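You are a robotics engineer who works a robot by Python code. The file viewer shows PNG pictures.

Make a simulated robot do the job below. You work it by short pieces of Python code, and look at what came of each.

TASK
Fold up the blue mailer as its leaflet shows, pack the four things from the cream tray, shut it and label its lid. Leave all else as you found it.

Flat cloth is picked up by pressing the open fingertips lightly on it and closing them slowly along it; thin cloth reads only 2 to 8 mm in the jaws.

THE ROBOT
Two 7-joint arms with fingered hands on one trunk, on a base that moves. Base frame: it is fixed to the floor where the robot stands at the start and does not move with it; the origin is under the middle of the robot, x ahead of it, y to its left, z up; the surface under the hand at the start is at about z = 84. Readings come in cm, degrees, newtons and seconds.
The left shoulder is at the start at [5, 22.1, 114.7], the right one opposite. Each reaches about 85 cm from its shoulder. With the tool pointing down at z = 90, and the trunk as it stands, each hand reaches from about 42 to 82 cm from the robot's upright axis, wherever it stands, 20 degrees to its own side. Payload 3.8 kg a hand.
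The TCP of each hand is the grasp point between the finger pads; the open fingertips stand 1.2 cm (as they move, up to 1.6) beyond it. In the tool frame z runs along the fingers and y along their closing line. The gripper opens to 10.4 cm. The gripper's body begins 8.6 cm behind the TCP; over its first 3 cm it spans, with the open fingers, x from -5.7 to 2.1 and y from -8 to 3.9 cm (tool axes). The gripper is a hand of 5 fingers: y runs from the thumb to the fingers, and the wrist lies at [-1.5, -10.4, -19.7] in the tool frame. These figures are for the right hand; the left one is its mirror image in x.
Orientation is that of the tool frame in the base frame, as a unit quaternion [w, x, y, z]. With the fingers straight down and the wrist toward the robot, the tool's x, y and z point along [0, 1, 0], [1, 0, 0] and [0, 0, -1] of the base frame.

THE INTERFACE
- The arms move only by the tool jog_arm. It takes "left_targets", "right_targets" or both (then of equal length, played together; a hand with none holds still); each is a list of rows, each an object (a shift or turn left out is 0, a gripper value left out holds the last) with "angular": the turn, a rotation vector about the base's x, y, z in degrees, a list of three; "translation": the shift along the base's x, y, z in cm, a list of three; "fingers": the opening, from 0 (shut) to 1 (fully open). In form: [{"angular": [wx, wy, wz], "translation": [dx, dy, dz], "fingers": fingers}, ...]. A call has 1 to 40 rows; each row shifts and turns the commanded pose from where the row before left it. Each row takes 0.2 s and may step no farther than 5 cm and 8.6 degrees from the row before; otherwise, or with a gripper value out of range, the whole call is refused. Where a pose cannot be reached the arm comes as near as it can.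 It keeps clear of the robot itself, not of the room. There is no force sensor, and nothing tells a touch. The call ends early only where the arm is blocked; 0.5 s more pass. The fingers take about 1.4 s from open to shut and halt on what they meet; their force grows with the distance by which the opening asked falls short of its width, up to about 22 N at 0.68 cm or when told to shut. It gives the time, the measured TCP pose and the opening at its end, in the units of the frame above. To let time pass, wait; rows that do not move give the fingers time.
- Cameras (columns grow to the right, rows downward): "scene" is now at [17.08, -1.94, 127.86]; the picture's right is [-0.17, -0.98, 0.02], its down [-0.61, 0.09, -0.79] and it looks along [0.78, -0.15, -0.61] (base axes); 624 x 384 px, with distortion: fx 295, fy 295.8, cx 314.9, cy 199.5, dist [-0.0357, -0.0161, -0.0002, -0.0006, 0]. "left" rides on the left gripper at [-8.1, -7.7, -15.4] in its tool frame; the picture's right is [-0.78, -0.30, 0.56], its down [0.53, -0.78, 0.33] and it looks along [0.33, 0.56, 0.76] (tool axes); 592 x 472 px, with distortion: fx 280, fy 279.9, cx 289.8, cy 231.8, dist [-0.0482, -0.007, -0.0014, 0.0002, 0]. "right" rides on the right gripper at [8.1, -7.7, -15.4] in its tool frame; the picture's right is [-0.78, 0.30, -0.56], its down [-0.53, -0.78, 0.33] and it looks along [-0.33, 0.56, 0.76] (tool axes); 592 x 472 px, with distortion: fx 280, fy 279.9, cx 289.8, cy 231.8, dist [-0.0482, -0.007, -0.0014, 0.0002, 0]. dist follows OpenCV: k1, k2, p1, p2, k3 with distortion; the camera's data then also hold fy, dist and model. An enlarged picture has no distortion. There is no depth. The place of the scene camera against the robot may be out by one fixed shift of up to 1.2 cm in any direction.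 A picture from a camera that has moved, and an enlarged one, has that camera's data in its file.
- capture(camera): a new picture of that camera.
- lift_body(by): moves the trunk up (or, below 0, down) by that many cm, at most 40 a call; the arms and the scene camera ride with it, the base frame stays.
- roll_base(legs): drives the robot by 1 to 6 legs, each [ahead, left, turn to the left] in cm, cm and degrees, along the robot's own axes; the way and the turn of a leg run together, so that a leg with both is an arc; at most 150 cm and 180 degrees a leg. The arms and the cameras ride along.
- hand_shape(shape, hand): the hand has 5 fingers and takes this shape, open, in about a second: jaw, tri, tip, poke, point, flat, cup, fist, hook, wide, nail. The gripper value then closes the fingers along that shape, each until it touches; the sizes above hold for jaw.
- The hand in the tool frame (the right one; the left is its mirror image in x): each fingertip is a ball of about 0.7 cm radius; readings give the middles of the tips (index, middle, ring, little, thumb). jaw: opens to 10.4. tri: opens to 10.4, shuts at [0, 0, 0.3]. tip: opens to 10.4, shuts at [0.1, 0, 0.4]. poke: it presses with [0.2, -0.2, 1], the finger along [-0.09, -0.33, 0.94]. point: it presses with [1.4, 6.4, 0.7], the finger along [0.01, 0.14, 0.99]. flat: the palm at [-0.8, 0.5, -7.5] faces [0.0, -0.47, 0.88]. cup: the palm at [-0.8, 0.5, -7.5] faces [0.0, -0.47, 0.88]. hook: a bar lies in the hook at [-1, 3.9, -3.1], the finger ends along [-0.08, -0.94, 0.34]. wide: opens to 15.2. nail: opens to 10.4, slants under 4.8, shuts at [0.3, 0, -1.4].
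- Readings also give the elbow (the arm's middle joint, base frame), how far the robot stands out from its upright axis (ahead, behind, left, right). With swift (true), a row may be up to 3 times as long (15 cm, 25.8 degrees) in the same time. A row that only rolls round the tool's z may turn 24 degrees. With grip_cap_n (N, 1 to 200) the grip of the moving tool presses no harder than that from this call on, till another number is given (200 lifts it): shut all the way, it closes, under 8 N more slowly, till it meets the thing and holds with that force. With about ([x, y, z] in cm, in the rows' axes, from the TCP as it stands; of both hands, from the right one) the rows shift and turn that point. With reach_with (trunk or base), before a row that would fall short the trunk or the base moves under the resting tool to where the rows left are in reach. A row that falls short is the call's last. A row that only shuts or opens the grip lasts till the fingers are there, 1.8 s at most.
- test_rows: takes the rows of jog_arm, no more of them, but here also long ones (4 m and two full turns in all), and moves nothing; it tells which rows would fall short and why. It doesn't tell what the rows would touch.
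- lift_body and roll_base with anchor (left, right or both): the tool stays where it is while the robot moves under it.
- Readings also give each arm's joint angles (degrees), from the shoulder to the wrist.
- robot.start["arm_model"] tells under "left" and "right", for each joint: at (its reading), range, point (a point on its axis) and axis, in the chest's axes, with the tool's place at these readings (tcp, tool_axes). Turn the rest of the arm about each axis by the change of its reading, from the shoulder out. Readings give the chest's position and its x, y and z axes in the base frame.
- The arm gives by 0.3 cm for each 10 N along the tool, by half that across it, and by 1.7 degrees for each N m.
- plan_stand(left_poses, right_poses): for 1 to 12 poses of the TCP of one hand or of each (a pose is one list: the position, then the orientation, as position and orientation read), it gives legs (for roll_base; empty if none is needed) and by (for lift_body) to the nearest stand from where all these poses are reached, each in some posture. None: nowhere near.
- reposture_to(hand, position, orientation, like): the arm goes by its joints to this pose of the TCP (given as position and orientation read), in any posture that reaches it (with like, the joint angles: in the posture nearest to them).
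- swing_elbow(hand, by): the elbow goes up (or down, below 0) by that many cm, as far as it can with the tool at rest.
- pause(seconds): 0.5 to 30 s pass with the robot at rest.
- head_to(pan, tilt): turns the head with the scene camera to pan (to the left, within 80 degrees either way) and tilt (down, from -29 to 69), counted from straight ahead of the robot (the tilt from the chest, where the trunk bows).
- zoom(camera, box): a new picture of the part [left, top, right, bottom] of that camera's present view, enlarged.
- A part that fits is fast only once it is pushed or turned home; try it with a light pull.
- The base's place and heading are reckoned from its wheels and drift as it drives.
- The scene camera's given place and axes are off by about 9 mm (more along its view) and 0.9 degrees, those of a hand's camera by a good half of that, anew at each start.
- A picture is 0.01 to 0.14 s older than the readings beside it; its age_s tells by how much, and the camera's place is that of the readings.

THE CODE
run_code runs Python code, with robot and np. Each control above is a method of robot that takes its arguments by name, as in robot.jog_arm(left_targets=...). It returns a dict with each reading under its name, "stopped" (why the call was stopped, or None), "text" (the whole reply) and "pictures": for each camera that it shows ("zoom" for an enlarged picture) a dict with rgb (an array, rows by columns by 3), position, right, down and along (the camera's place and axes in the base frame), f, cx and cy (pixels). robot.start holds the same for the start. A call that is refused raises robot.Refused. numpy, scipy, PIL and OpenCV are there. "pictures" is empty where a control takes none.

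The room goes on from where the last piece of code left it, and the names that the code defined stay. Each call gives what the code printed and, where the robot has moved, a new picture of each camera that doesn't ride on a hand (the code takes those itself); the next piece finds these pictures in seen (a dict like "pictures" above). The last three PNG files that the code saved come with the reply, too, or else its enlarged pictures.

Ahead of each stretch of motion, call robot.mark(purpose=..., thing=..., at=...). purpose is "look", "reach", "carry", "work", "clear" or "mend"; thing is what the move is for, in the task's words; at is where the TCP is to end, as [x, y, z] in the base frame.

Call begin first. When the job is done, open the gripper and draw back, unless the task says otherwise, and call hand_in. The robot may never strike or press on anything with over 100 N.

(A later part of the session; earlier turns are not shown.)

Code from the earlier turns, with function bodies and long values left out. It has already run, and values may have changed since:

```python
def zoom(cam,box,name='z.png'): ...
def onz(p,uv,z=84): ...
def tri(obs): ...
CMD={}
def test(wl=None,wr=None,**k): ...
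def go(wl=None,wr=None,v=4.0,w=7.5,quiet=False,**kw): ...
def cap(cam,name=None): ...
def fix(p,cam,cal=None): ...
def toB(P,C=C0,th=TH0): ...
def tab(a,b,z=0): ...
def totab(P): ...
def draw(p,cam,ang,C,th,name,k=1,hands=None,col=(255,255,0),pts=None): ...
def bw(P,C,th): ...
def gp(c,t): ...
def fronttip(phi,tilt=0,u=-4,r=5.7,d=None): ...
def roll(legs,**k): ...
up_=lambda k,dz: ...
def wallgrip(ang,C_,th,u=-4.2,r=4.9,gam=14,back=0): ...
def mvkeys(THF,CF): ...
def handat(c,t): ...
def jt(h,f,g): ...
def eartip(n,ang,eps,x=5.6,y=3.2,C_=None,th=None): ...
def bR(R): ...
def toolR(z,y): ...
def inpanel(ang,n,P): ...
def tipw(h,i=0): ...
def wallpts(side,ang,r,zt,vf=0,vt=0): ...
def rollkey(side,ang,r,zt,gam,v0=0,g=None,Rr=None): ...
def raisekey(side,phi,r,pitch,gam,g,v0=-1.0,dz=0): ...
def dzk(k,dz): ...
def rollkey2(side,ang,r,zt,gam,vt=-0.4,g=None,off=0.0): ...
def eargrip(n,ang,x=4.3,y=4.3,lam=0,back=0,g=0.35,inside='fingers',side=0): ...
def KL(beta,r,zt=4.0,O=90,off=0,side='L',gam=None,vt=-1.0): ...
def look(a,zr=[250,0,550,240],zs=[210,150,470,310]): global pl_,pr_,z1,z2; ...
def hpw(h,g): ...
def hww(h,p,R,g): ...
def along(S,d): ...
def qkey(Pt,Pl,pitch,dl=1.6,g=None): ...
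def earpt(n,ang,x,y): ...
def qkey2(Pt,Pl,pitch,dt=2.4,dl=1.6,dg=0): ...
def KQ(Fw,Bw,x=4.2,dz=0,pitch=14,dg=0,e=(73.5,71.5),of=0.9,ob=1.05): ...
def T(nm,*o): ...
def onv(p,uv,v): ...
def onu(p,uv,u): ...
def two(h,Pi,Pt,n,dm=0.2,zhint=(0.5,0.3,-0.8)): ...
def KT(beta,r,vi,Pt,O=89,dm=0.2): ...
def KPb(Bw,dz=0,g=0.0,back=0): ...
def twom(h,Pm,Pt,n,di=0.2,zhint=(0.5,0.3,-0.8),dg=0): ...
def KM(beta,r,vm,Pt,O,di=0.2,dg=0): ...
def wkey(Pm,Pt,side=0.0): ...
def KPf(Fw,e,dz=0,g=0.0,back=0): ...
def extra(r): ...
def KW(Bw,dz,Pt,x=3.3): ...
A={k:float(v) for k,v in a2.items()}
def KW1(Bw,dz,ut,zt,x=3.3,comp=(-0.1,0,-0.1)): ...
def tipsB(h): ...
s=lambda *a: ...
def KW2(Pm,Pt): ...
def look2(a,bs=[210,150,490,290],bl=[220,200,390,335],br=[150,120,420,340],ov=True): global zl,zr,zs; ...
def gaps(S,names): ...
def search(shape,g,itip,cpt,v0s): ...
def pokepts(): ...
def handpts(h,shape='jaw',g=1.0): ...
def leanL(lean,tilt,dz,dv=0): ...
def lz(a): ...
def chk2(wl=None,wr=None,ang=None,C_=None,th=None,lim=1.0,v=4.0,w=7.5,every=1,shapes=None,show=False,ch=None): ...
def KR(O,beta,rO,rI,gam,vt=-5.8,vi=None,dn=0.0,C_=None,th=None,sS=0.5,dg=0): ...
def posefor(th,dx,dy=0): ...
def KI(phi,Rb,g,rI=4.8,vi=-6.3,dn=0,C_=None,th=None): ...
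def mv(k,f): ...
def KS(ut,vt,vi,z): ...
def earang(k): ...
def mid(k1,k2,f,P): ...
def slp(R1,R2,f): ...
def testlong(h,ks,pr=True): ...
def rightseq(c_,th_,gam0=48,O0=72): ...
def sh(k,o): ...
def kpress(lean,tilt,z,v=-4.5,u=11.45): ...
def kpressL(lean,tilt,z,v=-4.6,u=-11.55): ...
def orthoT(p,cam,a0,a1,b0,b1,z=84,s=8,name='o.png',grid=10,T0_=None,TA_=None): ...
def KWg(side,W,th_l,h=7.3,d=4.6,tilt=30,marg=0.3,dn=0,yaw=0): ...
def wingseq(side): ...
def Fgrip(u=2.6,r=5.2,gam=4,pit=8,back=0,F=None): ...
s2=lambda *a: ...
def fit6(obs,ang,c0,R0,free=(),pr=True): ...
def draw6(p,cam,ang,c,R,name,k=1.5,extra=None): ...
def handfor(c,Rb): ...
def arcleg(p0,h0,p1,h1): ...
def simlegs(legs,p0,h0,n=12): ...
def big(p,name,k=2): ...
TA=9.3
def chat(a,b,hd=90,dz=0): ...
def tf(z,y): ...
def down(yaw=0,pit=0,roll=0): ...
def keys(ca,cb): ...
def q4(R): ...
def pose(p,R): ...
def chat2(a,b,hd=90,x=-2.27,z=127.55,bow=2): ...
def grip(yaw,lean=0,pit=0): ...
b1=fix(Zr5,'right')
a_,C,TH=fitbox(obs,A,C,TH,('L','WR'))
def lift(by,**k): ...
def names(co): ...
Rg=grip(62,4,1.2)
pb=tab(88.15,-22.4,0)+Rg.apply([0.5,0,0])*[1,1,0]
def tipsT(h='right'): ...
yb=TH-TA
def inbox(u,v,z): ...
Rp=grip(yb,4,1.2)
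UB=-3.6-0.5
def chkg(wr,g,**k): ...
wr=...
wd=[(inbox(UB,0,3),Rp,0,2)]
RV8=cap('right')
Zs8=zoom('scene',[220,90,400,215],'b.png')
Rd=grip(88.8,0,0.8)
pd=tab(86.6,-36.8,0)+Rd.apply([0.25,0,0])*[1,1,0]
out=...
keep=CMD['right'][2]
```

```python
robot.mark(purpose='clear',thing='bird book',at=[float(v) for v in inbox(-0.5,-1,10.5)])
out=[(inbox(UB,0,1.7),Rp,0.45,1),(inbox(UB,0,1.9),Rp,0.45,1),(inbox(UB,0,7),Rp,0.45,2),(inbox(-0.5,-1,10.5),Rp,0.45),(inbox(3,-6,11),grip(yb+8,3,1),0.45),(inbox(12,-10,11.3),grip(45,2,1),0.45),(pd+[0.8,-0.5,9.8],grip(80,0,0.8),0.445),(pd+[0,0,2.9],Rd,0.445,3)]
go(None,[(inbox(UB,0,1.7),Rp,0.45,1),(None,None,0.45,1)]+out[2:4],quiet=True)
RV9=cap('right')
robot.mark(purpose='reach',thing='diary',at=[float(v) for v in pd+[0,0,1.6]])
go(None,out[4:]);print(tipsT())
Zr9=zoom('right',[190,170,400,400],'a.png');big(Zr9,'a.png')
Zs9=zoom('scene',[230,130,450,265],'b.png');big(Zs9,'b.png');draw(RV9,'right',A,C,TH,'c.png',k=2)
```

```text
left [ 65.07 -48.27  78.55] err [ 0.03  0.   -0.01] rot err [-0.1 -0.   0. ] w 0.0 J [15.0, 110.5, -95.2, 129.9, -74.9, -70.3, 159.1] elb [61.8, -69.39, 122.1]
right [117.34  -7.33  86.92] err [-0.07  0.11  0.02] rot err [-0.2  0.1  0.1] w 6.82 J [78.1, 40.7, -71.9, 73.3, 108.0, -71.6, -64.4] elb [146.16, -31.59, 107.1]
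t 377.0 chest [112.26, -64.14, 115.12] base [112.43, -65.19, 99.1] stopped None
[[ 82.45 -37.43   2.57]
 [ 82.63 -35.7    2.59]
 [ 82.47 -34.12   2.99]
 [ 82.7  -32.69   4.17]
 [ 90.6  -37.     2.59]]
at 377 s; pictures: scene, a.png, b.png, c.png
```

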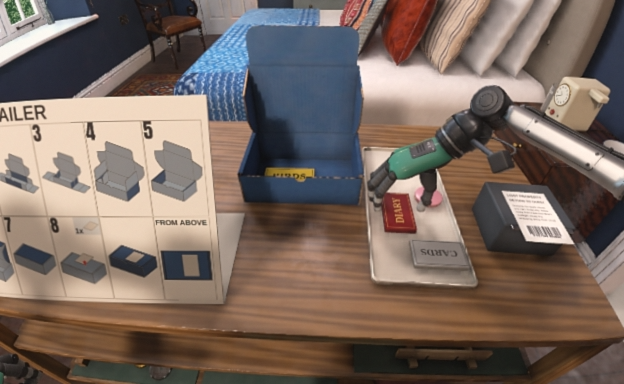

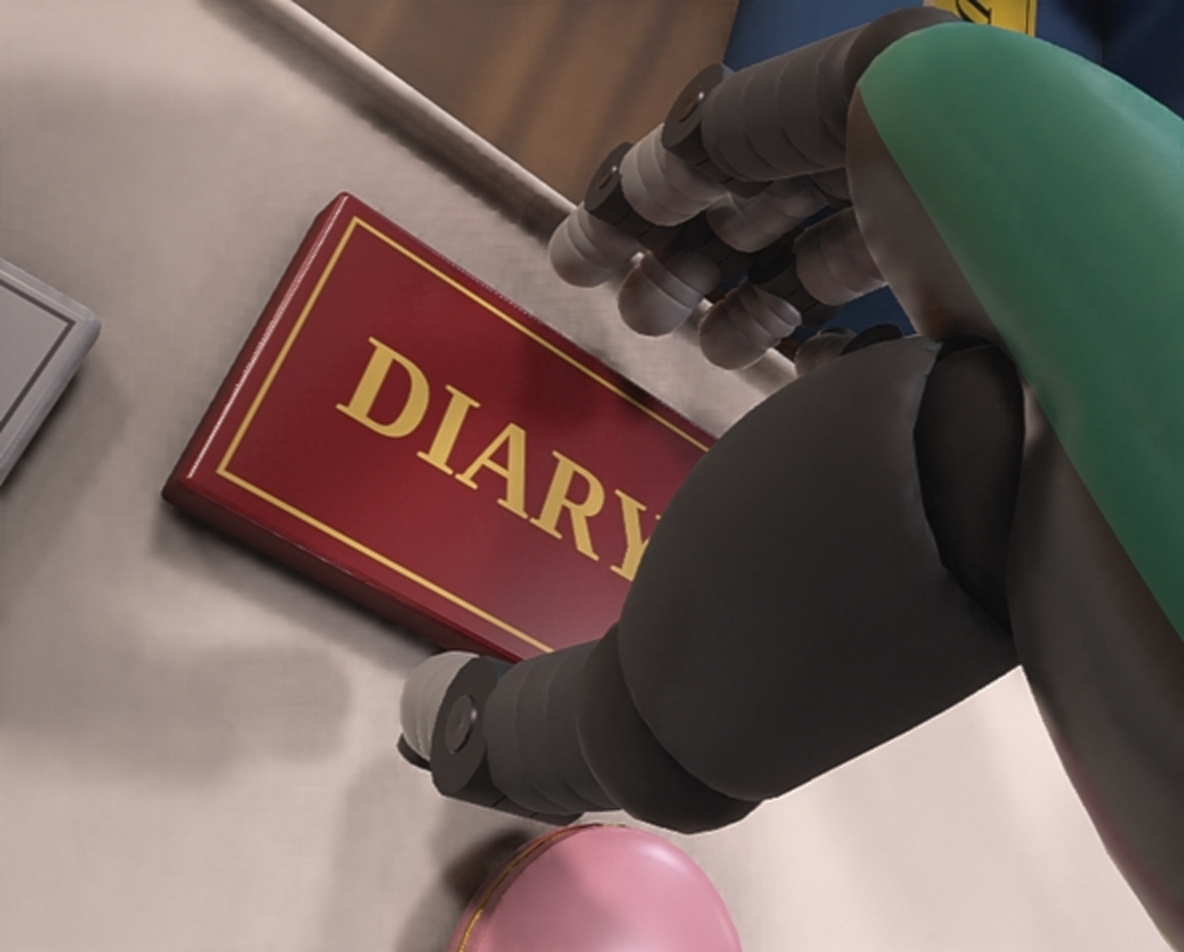

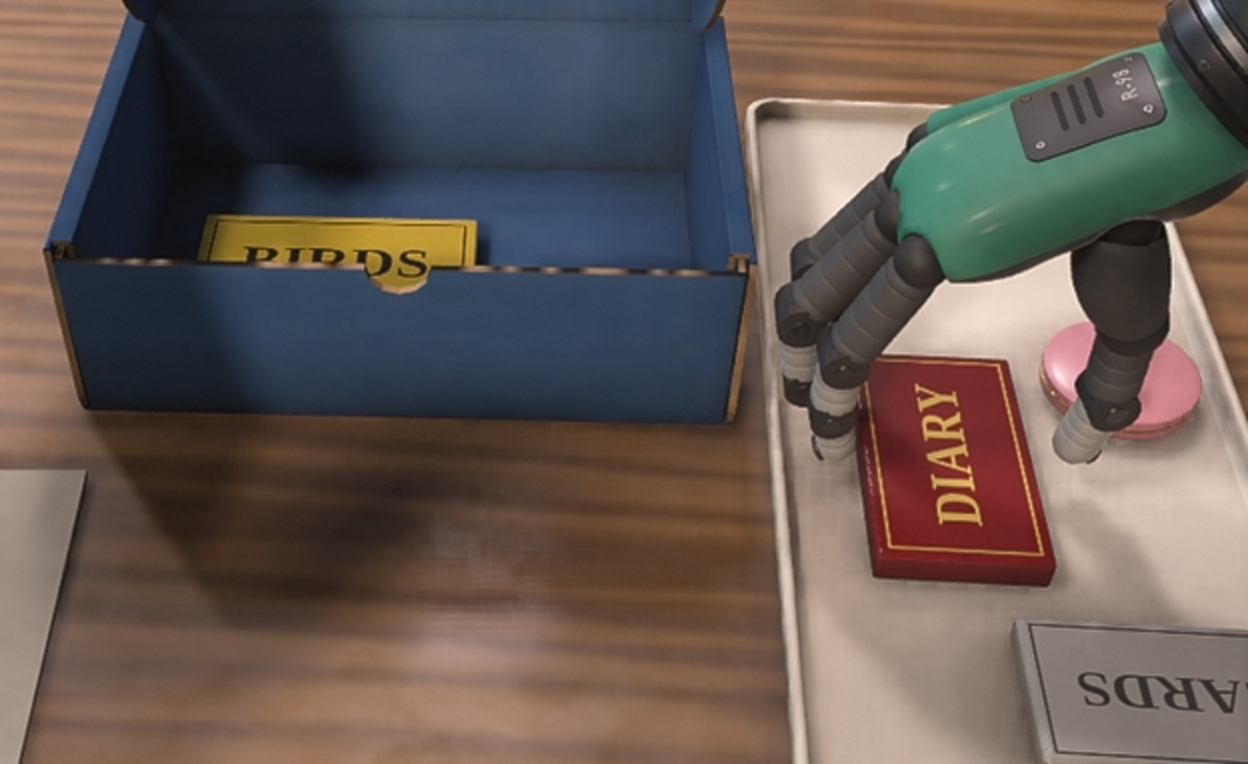

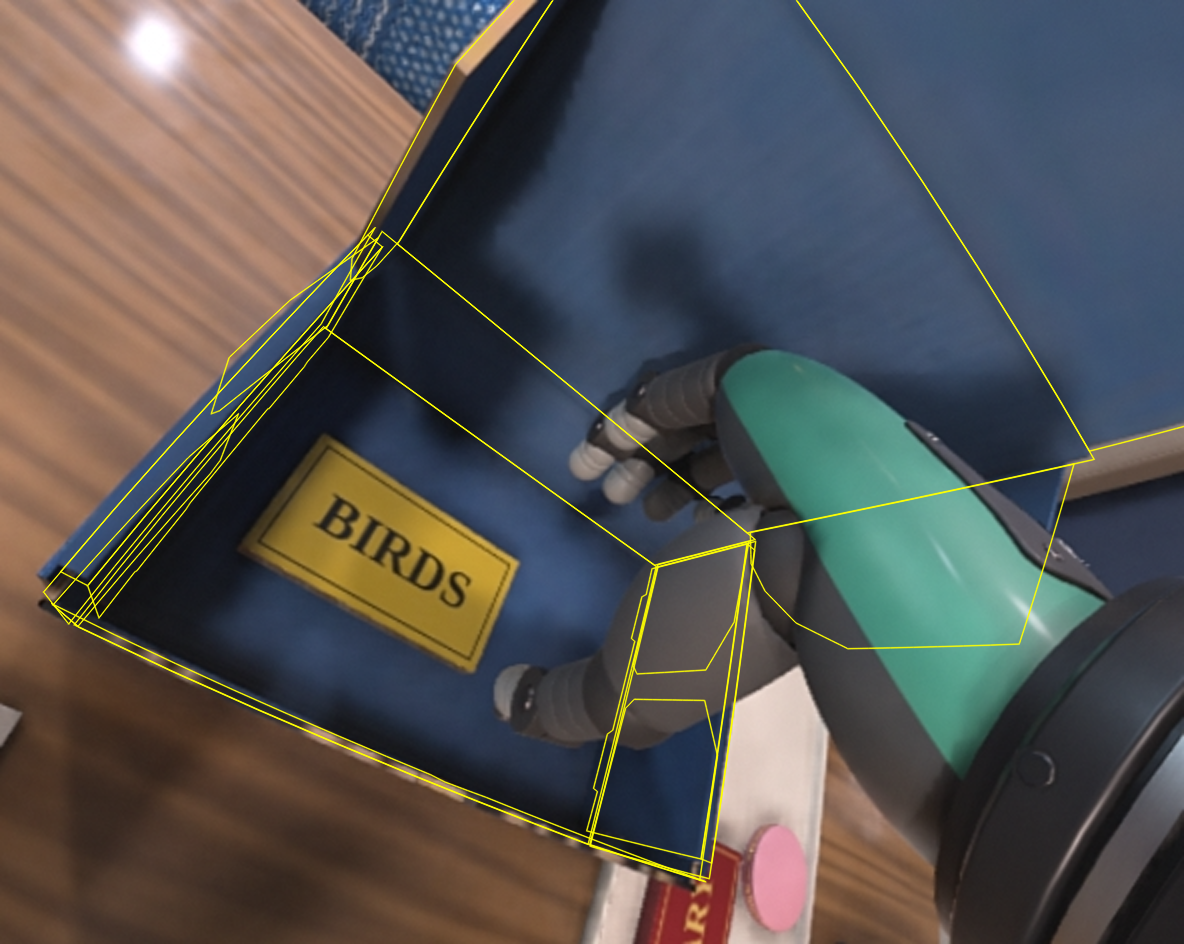

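```python
q9=fix(RV9,'right');BK=toB(onz(q9,[s2(325,434),s2(518,560),s2(476,668),s2(240,548)],85.2),C,TH);print('birds in box',BK,BK.mean(0))
b4=fix(Zr9,'right');print(totab(onz(b4,[s2(345,193),s2(186,483),s2(515,661),s2(716,440)],85.7)))
go(None,[(pd+[0,0,1.42],Rd,0.445,3)]);print(tipsT())
go(None,[(None,None,0.0,1)],grip_cap_n=7);print(tipsT())
Zr9=zoom('right',[190,170,400,400],'a.png');big(Zr9,'a.png')
```

```text
birds in box [[-8.68  2.64  0.95]
 [ 2.12  2.57  0.95]
 [ 2.18 -3.03  0.95]
 [-8.75 -3.23  0.95]] [-3.28 -0.26  0.95]
[[ 83.58 -41.74   1.7 ]
 [ 89.13 -41.84   1.7 ]
 [ 89.28 -35.95   1.7 ]
 [ 83.76 -33.16   1.7 ]]
left [ 65.07 -48.31  78.55] err [ 0.03 -0.04 -0.01] rot err [-0.1 -0.   0. ] w 0.0 J [15.0, 110.5, -95.2, 129.9, -74.9, -70.3, 159.1] elb [61.8, -69.39, 122.1]
right [117.2   -7.32  85.51] err [-0.21  0.12  0.09] rot err [-0.1  0.   0.2] w 6.82 J [76.9, 40.2, -72.0, 72.4, 107.5, -70.7, -65.4] elb [146.4, -31.3, 106.9]
t 377.8 chest [112.26, -64.19, 115.13] base [112.43, -65.19, 99.1] stopped None
[[ 82.32 -37.4    1.15]
 [ 82.49 -35.68   1.17]
 [ 82.33 -34.09   1.57]
 [ 82.55 -32.66   2.76]
 [ 90.47 -36.96   1.18]]
left [ 65.07 -48.32  78.54] err [ 0.03 -0.05 -0.02] rot err [-0.1 -0.   0. ] w 0.0 J [15.0, 110.5, -95.2, 129.9, -74.9, -70.3, 159.1] elb [61.8, -69.39, 122.1]
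right [117.19  -7.31  85.5 ] err [-0.22  0.13  0.08] rot err [-0.  -0.1  0.2] w 5.35 J [76.9, 40.1, -72.0, 72.4, 107.4, -70.7, -65.3] elb [146.05, -31.67, 106.59]
t 379.1 chest [112.26, -64.2, 115.12] base [112.42, -65.19, 99.1] stopped None
[[ 83.32 -37.4    1.11]
 [ 83.32 -35.76   1.15]
 [ 83.31 -34.04   1.56]
 [ 82.23 -32.52   2.78]
 [ 90.29 -36.98   1.15]]
at 379 s; pictures: scene, a.png
```

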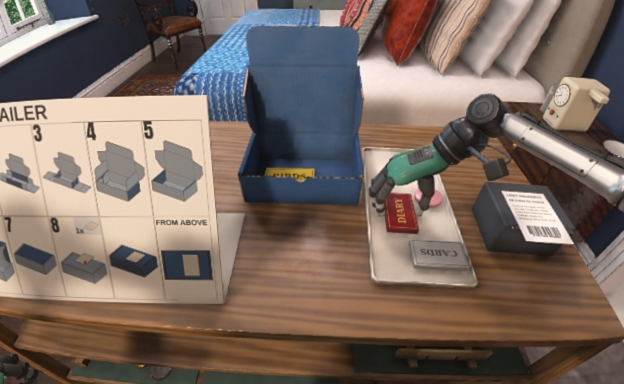

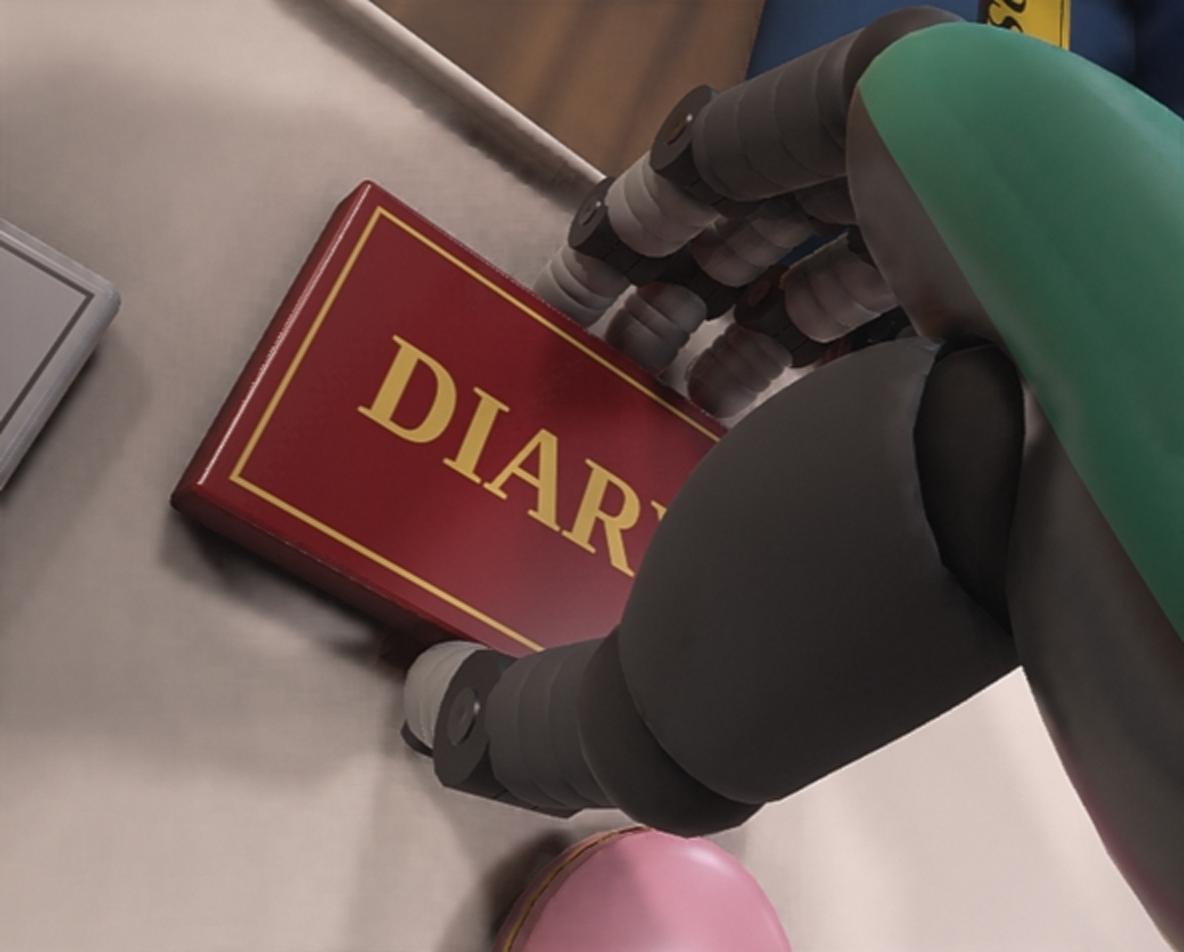

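```python
Rp=grip(yb,0,0.8);UB=-3.5
wr=[(pd+[0.3,0,4.5],Rd,0,2),(pd+[1,-0.5,10.5],grip(72,0,0.8),0),(inbox(11,-9.5,11.3),grip(36,0,0.8),0),(inbox(3,-6,11),grip(yb+8,0,0.8),0),(inbox(-0.3,-1,10.5),Rp,0),(inbox(UB,0.15,7),Rp,0),(inbox(UB,0.15,3.4),Rp,0,2)]
chkg(wr,0.42,lim=1.6)
robot.mark(purpose='carry',thing='diary',at=[float(v) for v in inbox(UB,0.15,2.45)])
go(None,wr,v=3.5)
Zr9=zoom('right',[170,170,400,400],'a.png');big(Zr9,'a.png')
Zs8=zoom('scene',[220,90,400,215],'b.png');big(Zs8,'b.png')
```

```text
19 right [93.5 -1.  87.4] [ 87.  -3. -85.  49.  47. -64.  59.] 
left [ 65.07 -48.27  78.53] err [ 0.03  0.   -0.03] rot err [-0.1 -0.   0. ] w 0.0 J [15.0, 110.5, -95.2, 129.9, -74.9, -70.3, 159.1] elb [61.8, -69.39, 122.1]
right [93.4  -0.77 87.4 ] err [-0.13  0.2   0.  ] rot err [0.1 0.  0.2] w 5.17 J [88.3, -3.0, -87.3, 49.4, 48.3, -63.7, 59.5] elb [124.41, -29.01, 110.08]
t 383.5 chest [112.1, -64.27, 115.12] base [112.43, -65.19, 99.1] stopped None
at 384 s; pictures: scene, a.png, b.png
```

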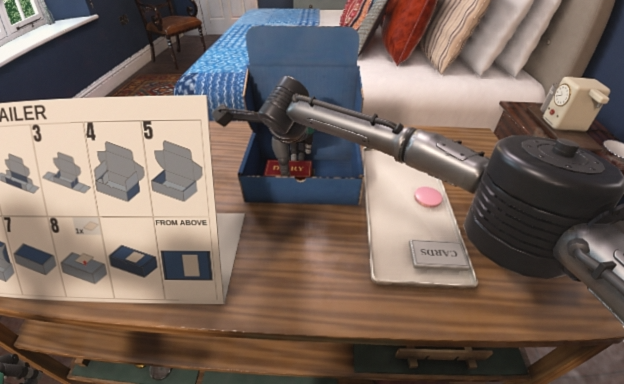

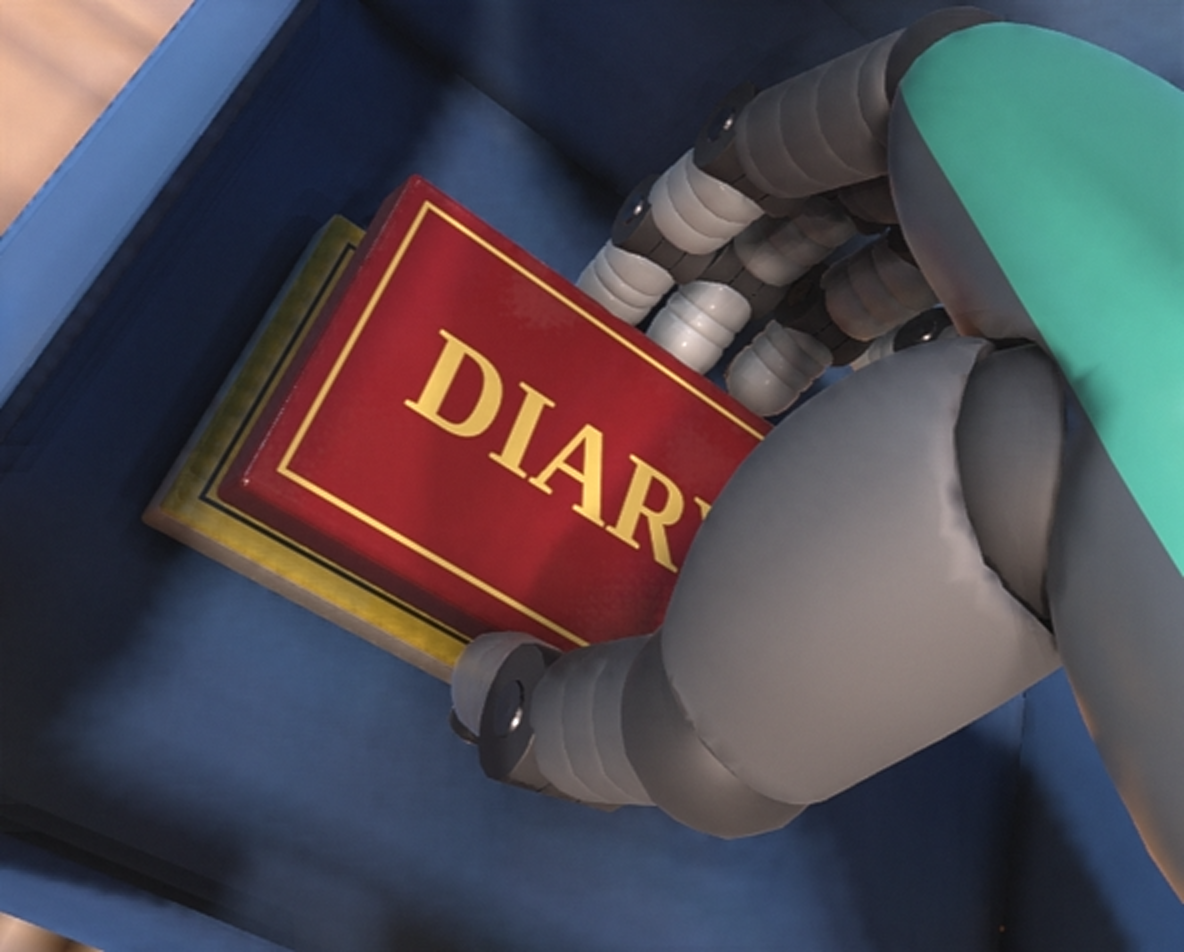

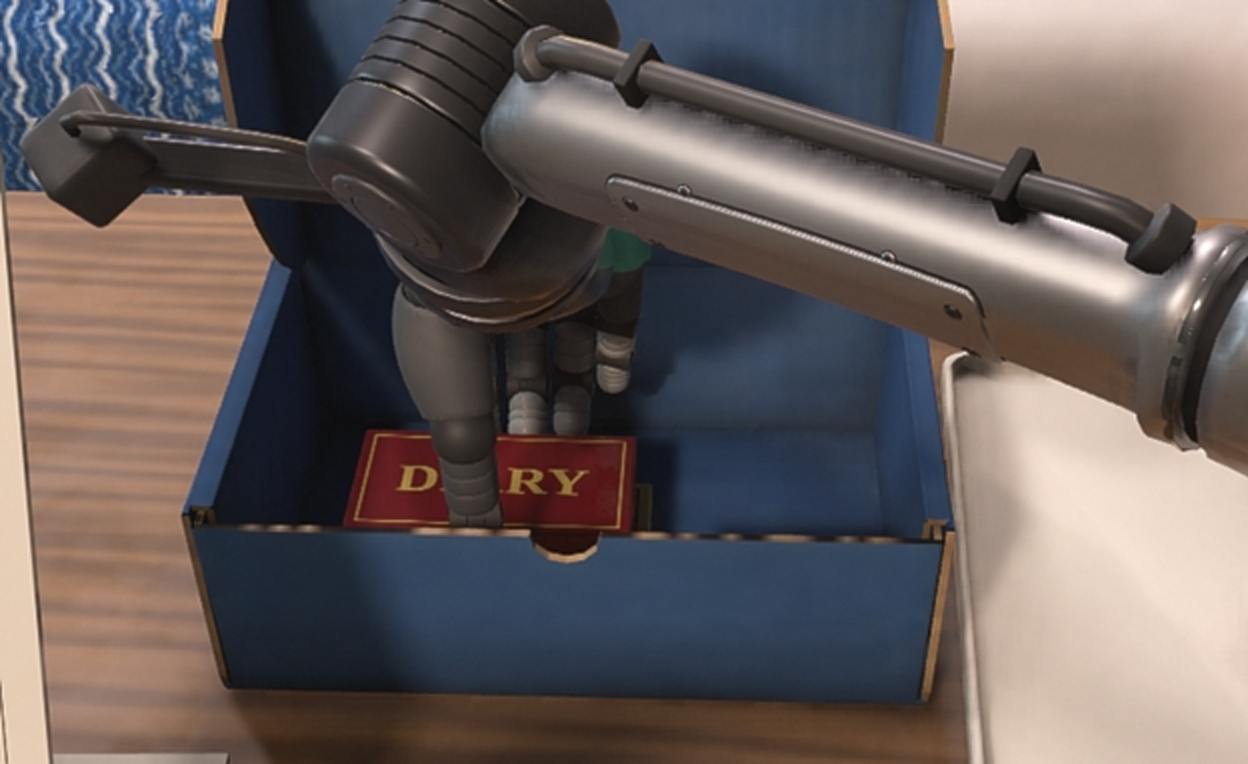

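```python
Rc=grip(-1.2,0,0.8);pc=tab(92.1,-46.55,0)+Rc.apply([0.25,0,0])*[1,1,0]
out=[(inbox(UB,0,7),Rp,0.445,2),(inbox(-0.3,-1,10.5),Rp,0.445),(inbox(3.5,-7,11),Rp,0.445),(tab(82,-41,10.5),Rc,0.445),(pc+[-1,0.5,7],Rc,0.445),(pc+[0,0,2.9],Rc,0.445,2)]
keep=CMD['right'][2];CMD['right'][2]=0.45;chk2(None,out+[(pc+[0,0,1.5],Rc,0.445)],lim=1.6);CMD['right'][2]=keep
go(None,[(inbox(UB,0,2.4),Rp,0,2)])
robot.mark(purpose='clear',thing='diary',at=[float(v) for v in inbox(-0.3,-1,10.5)])
go(None,[(None,None,0.445,1)]+out[:2],quiet=True)
RV9=cap('right')
robot.mark(purpose='reach',thing='cards',at=[float(v) for v in pc+[0,0,1.5]])
go(None,out[2:]);print(tipsT())
Zr9=zoom('right',[170,170,400,400],'a.png');big(Zr9,'a.png')
Zs9=zoom('scene',[230,130,500,300],'b.png');big(Zs9,'b.png');big(RV9,'c.png')
```

```text
15 right [124.1 -16.   85.5] [ 81.  68. -90. 128.  39. -67.  73.] table:0.5(mid9)
left [ 65.07 -48.3   78.55] err [ 0.03 -0.03 -0.01] rot err [-0.1 -0.   0. ] w 0.0 J [15.0, 110.5, -95.2, 129.9, -74.8, -70.3, 159.1] elb [61.8, -69.39, 122.1]
right [93.48 -1.17 86.57] err [-0.08 -0.05  0.17] rot err [0.3 0.1 0.2] w 5.17 J [87.4, -2.9, -87.6, 49.6, 47.4, -63.1, 60.1] elb [124.52, -29.27, 109.34]
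t 384.2 chest [112.11, -64.32, 115.13] base [112.43, -65.19, 99.1] stopped None
left [ 65.09 -48.28  78.57] err [ 0.05 -0.01  0.01] rot err [-0.1 -0.   0. ] w 0.0 J [15.0, 110.6, -95.2, 130.0, -74.9, -70.3, 159.2] elb [61.8, -69.39, 122.1]
right [124.09 -15.88  86.88] err [-0.04  0.08 -0.02] rot err [ 0.1 -0.  -0.2] w 6.69 J [82.4, 68.1, -88.8, 129.5, 40.6, -68.9, 72.5] elb [156.89, -39.41, 111.08]
t 389.3 chest [112.08, -64.18, 115.04] base [112.42, -65.19, 99.1] stopped None
[[ 91.31 -42.25   2.51]
 [ 93.04 -42.37   2.54]
 [ 94.75 -42.34   2.99]
 [ 96.15 -42.24   4.13]
 [ 91.73 -50.63   2.45]]
at 389 s; pictures: scene, a.png, b.png, c.png
```

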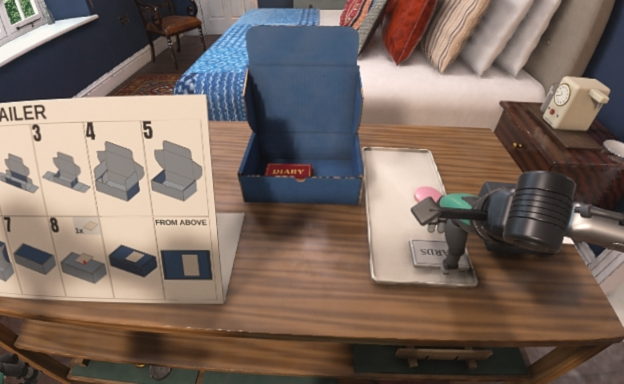

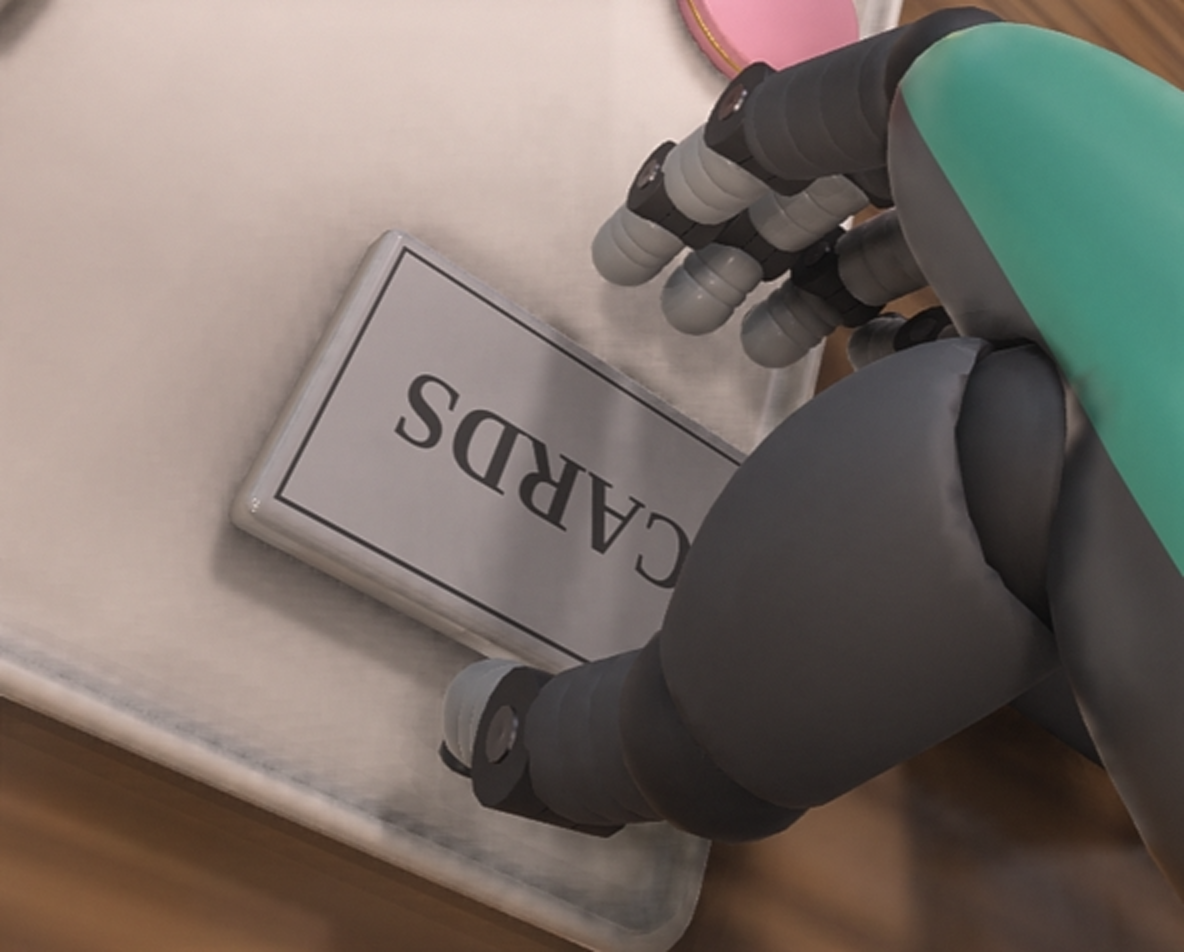

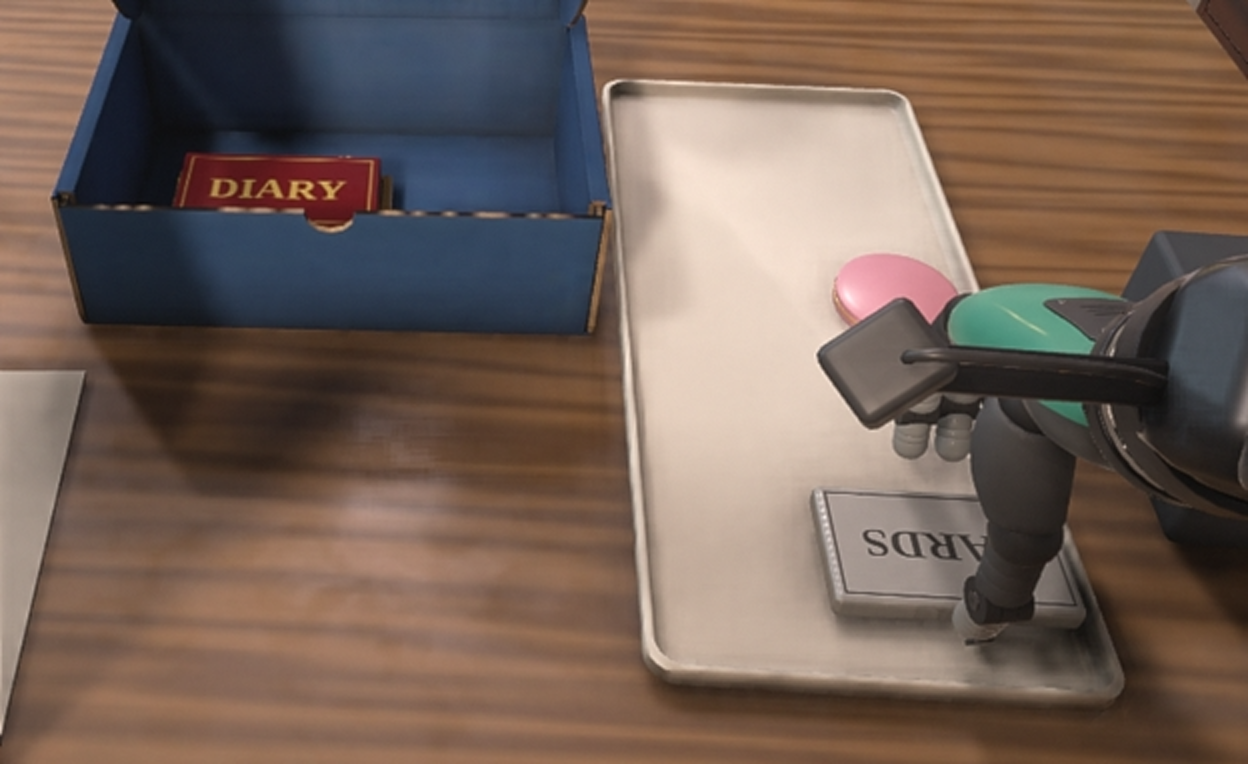

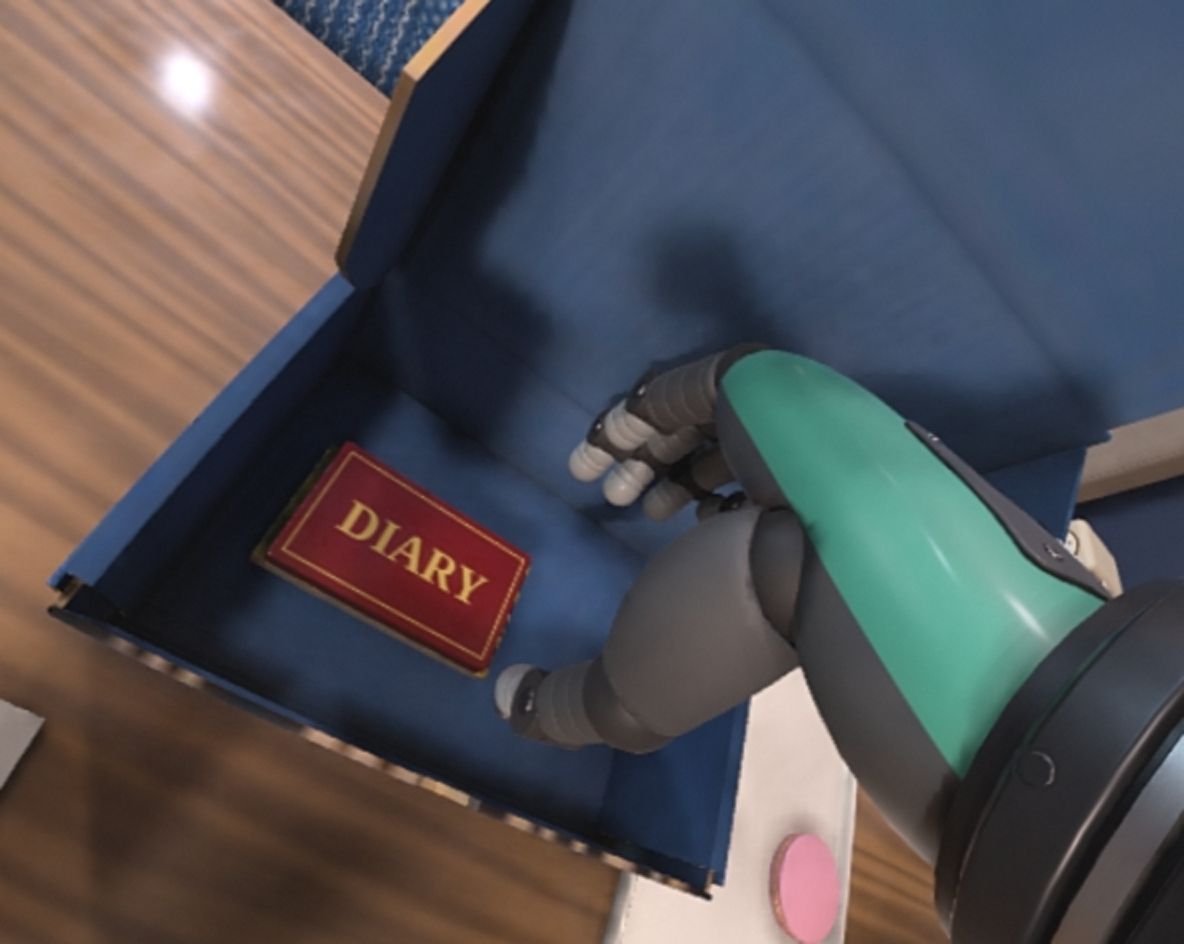

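```python
b4=fix(Zr9,'right');K=totab(onz(b4,[s2(405,248),s2(275,496),s2(582,661),s2(738,464)],85.45));print(K)
X,e=tri([(b4,s2(405,248)),(b1,s2(96,451))]);print(totab(X),e)
cb_=(K[0,1]+K[1,1])/2-0.08;pc=tab(92.05,cb_,0)+Rc.apply([0.25,0,0])*[1,1,0];print(cb_)
go(None,[(pc+[0,0,2.5],Rc,0.445,1),(pc+[0,0,1.4],Rc,0.445,2)]);print(tipsT())
go(None,[(None,None,0.0,1)],grip_cap_n=7);print(tipsT())
Zr9=zoom('right',[170,170,400,400],'a.png');big(Zr9,'a.png')
```

```text
[[ 87.94 -44.24   1.45]
 [ 87.81 -49.02   1.45]
 [ 93.6  -49.15   1.45]
 [ 95.71 -44.41   1.45]]
[[ 87.95 -44.12   1.27]] [0.03, 0.03]
-46.70720067603362
left [ 65.07 -48.3   78.55] err [ 0.03 -0.03 -0.01] rot err [-0.1 -0.   0. ] w 0.0 J [15.0, 110.5, -95.2, 129.9, -74.9, -70.3, 159.2] elb [61.8, -69.39, 122.1]
right [124.08 -16.08  85.56] err [-0.02  0.05  0.16] rot err [ 0.1 -0.  -0.1] w 6.69 J [80.7, 67.5, -89.5, 128.8, 38.4, -67.8, 73.4] elb [156.86, -39.34, 110.19]
t 390.1 chest [112.05, -64.22, 115.06] base [112.43, -65.19, 99.1] stopped None
[[ 91.26 -42.44   1.19]
 [ 92.99 -42.56   1.22]
 [ 94.7  -42.53   1.67]
 [ 96.1  -42.43   2.81]
 [ 91.66 -51.02   1.27]]
left [ 65.07 -48.33  78.54] err [ 0.03 -0.06 -0.02] rot err [-0.1 -0.   0. ] w 0.0 J [15.0, 110.5, -95.2, 129.9, -74.9, -70.3, 159.1] elb [61.8, -69.39, 122.1]
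right [123.92 -16.12  85.58] err [-0.18  0.01  0.18] rot err [ 0.  -0.1 -0.1] w 5.45 J [80.8, 67.5, -89.5, 128.8, 38.6, -67.9, 73.4] elb [156.86, -39.34, 110.19]
t 390.8 chest [112.29, -64.2, 115.15] base [112.43, -65.19, 99.1] stopped None
[[ 91.01 -43.4    1.17]
 [ 92.66 -43.38   1.3 ]
 [ 94.37 -43.47   1.61]
 [ 95.93 -43.47   2.85]
 [ 91.56 -50.33   1.2 ]]
at 391 s; pictures: scene, a.png
```

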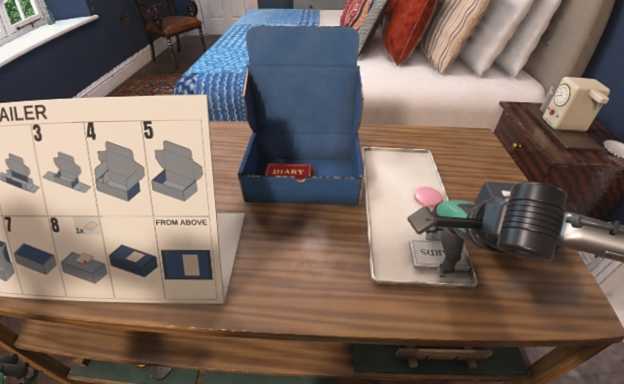

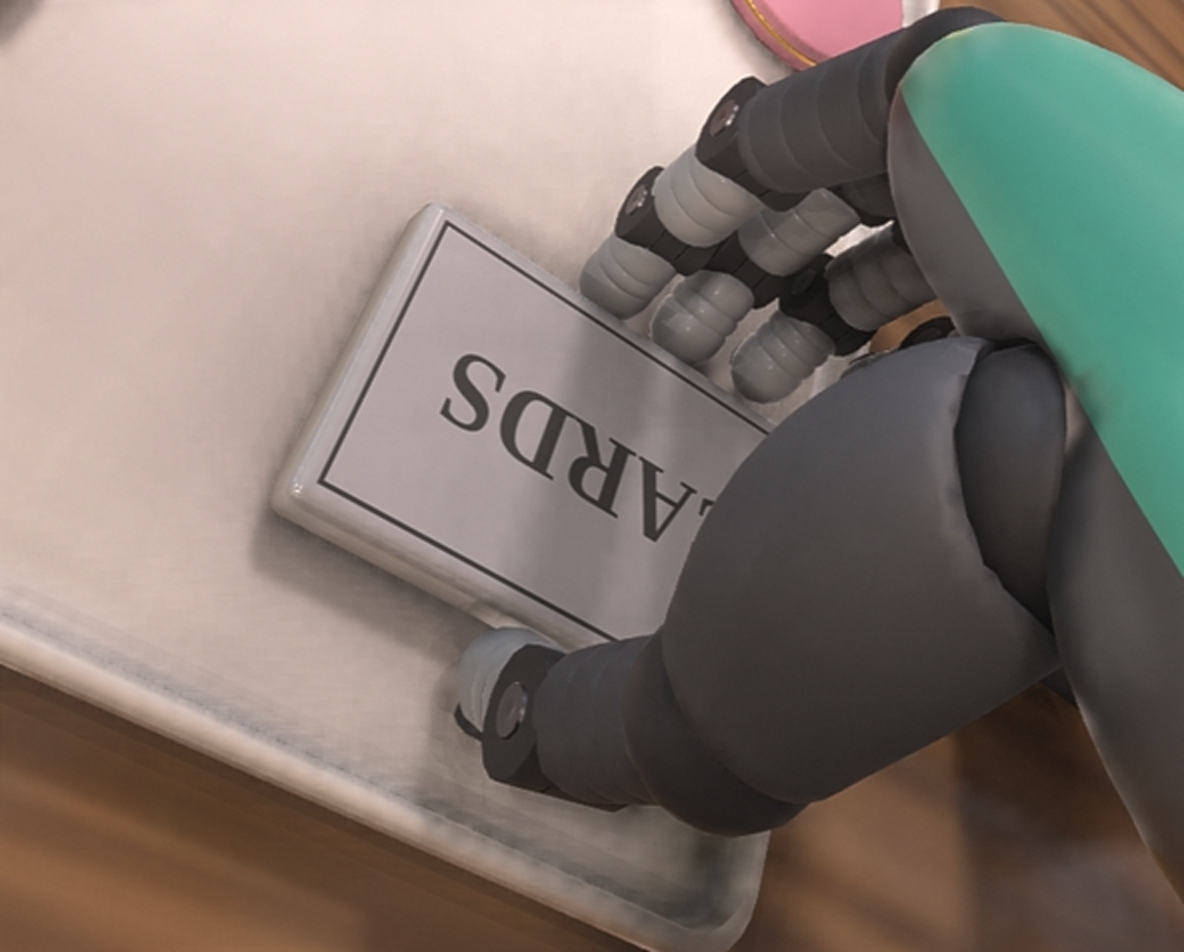

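```python
Zs9=zoom('scene',[400,225,490,290],'b.png');big(Zs9,'b.png')
Zr9=zoom('right',[220,210,340,370],'a.png');big(Zr9,'a.png')
```

```text
at 391 s; pictures: b.png, a.png
```

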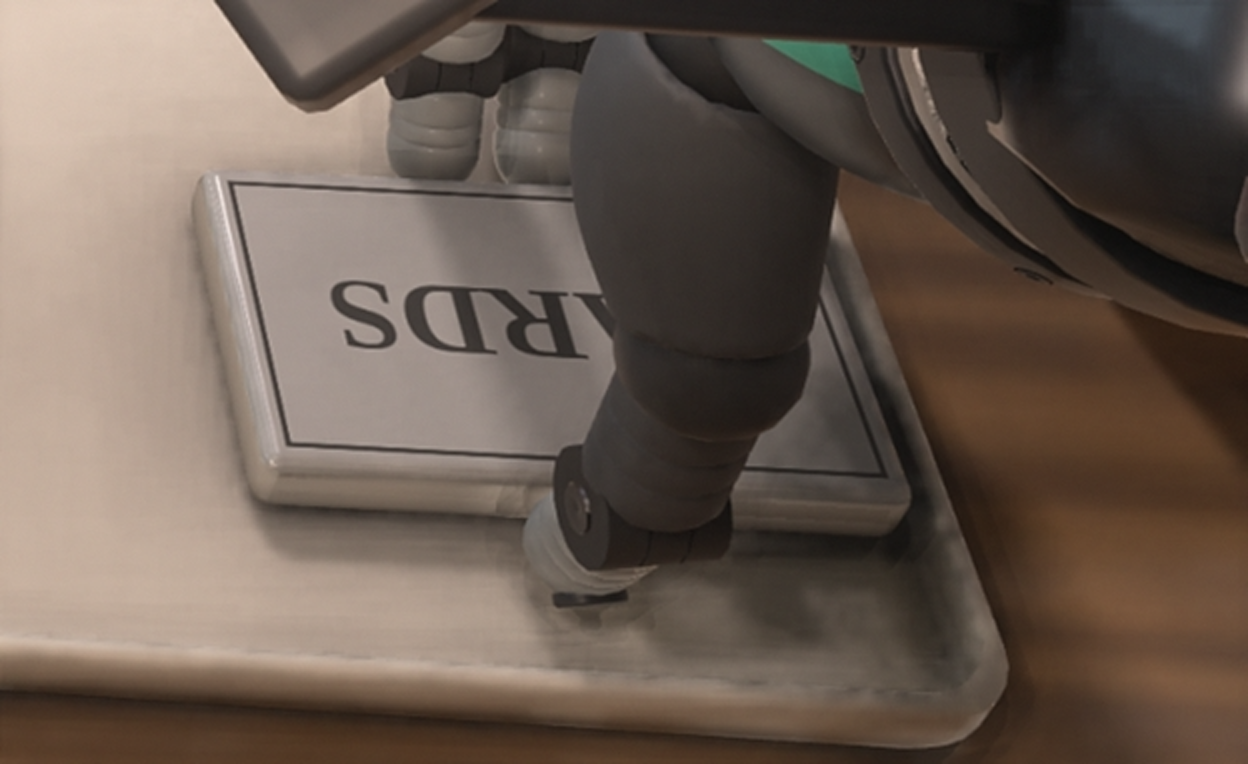

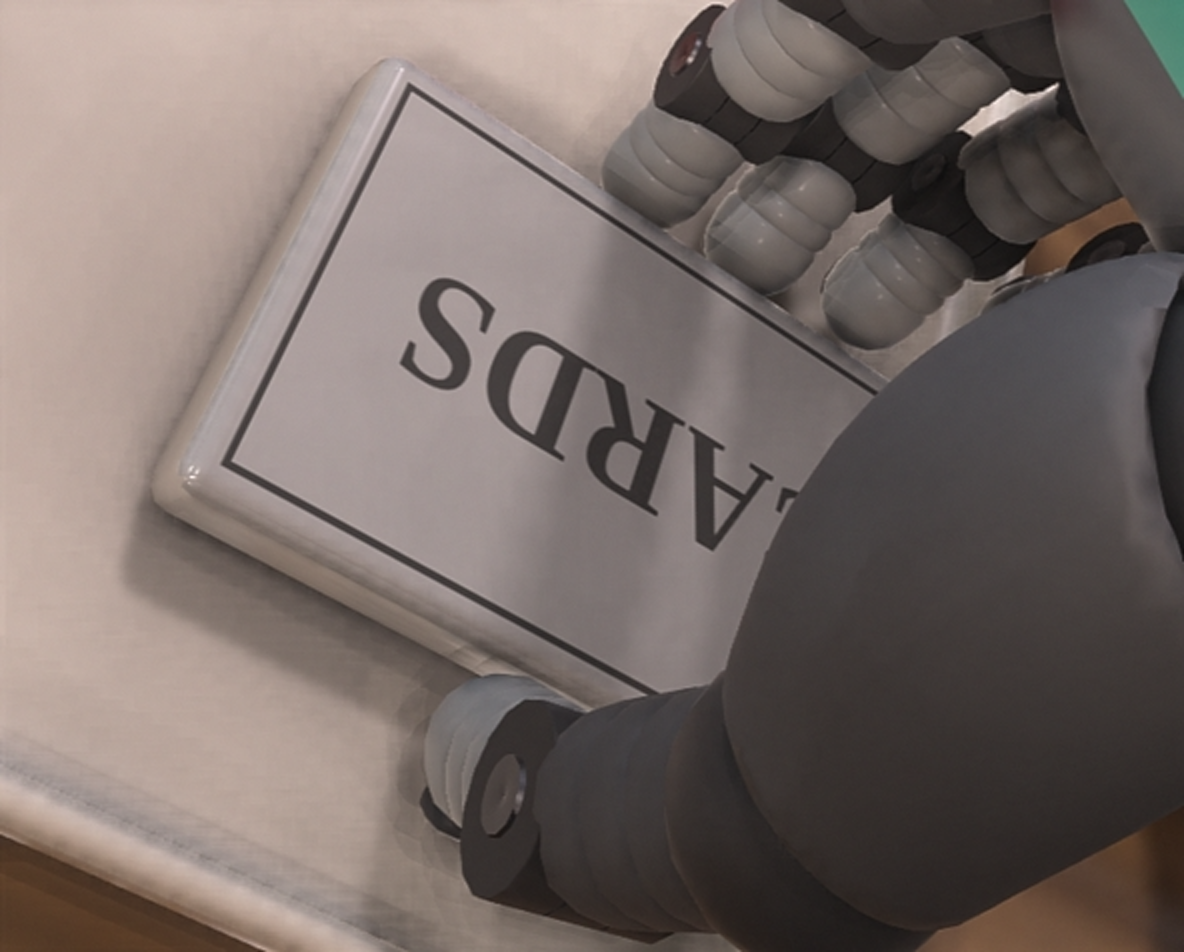

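```python
robot.mark(purpose='carry',thing='cards',at=[float(v) for v in inbox(UB,0,3.6)])
go(None,[(pc+[0,0,3.4],Rc,0,3)],grip_cap_n=4.5);print(tipsT())
Zr10=zoom('right',[220,210,340,370],'a.png');big(Zr10,'a.png')
Zs9=zoom('scene',[400,220,490,285],'b.png');big(Zs9,'b.png')
```

```text
left [ 65.07 -48.29  78.55] err [ 0.03 -0.02 -0.01] rot err [-0.1 -0.   0. ] w 0.0 J [15.0, 110.6, -95.2, 129.9, -74.9, -70.3, 159.2] elb [61.8, -69.39, 122.1]
right [124.05 -16.13  87.41] err [-0.05 -0.    0.01] rot err [ 0.1 -0.2 -0.2] w 5.07 J [82.3, 68.1, -87.7, 130.0, 41.3, -69.7, 72.2] elb [156.52, -39.71, 111.08]
t 391.8 chest [112.3, -64.15, 115.15] base [112.43, -65.19, 99.1] stopped None
[[ 91.28 -43.59   3.06]
 [ 92.87 -43.56   3.07]
 [ 94.62 -43.76   3.53]
 [ 96.   -44.06   4.7 ]
 [ 91.63 -50.28   3.06]]
at 392 s; pictures: scene, a.png, b.png
```

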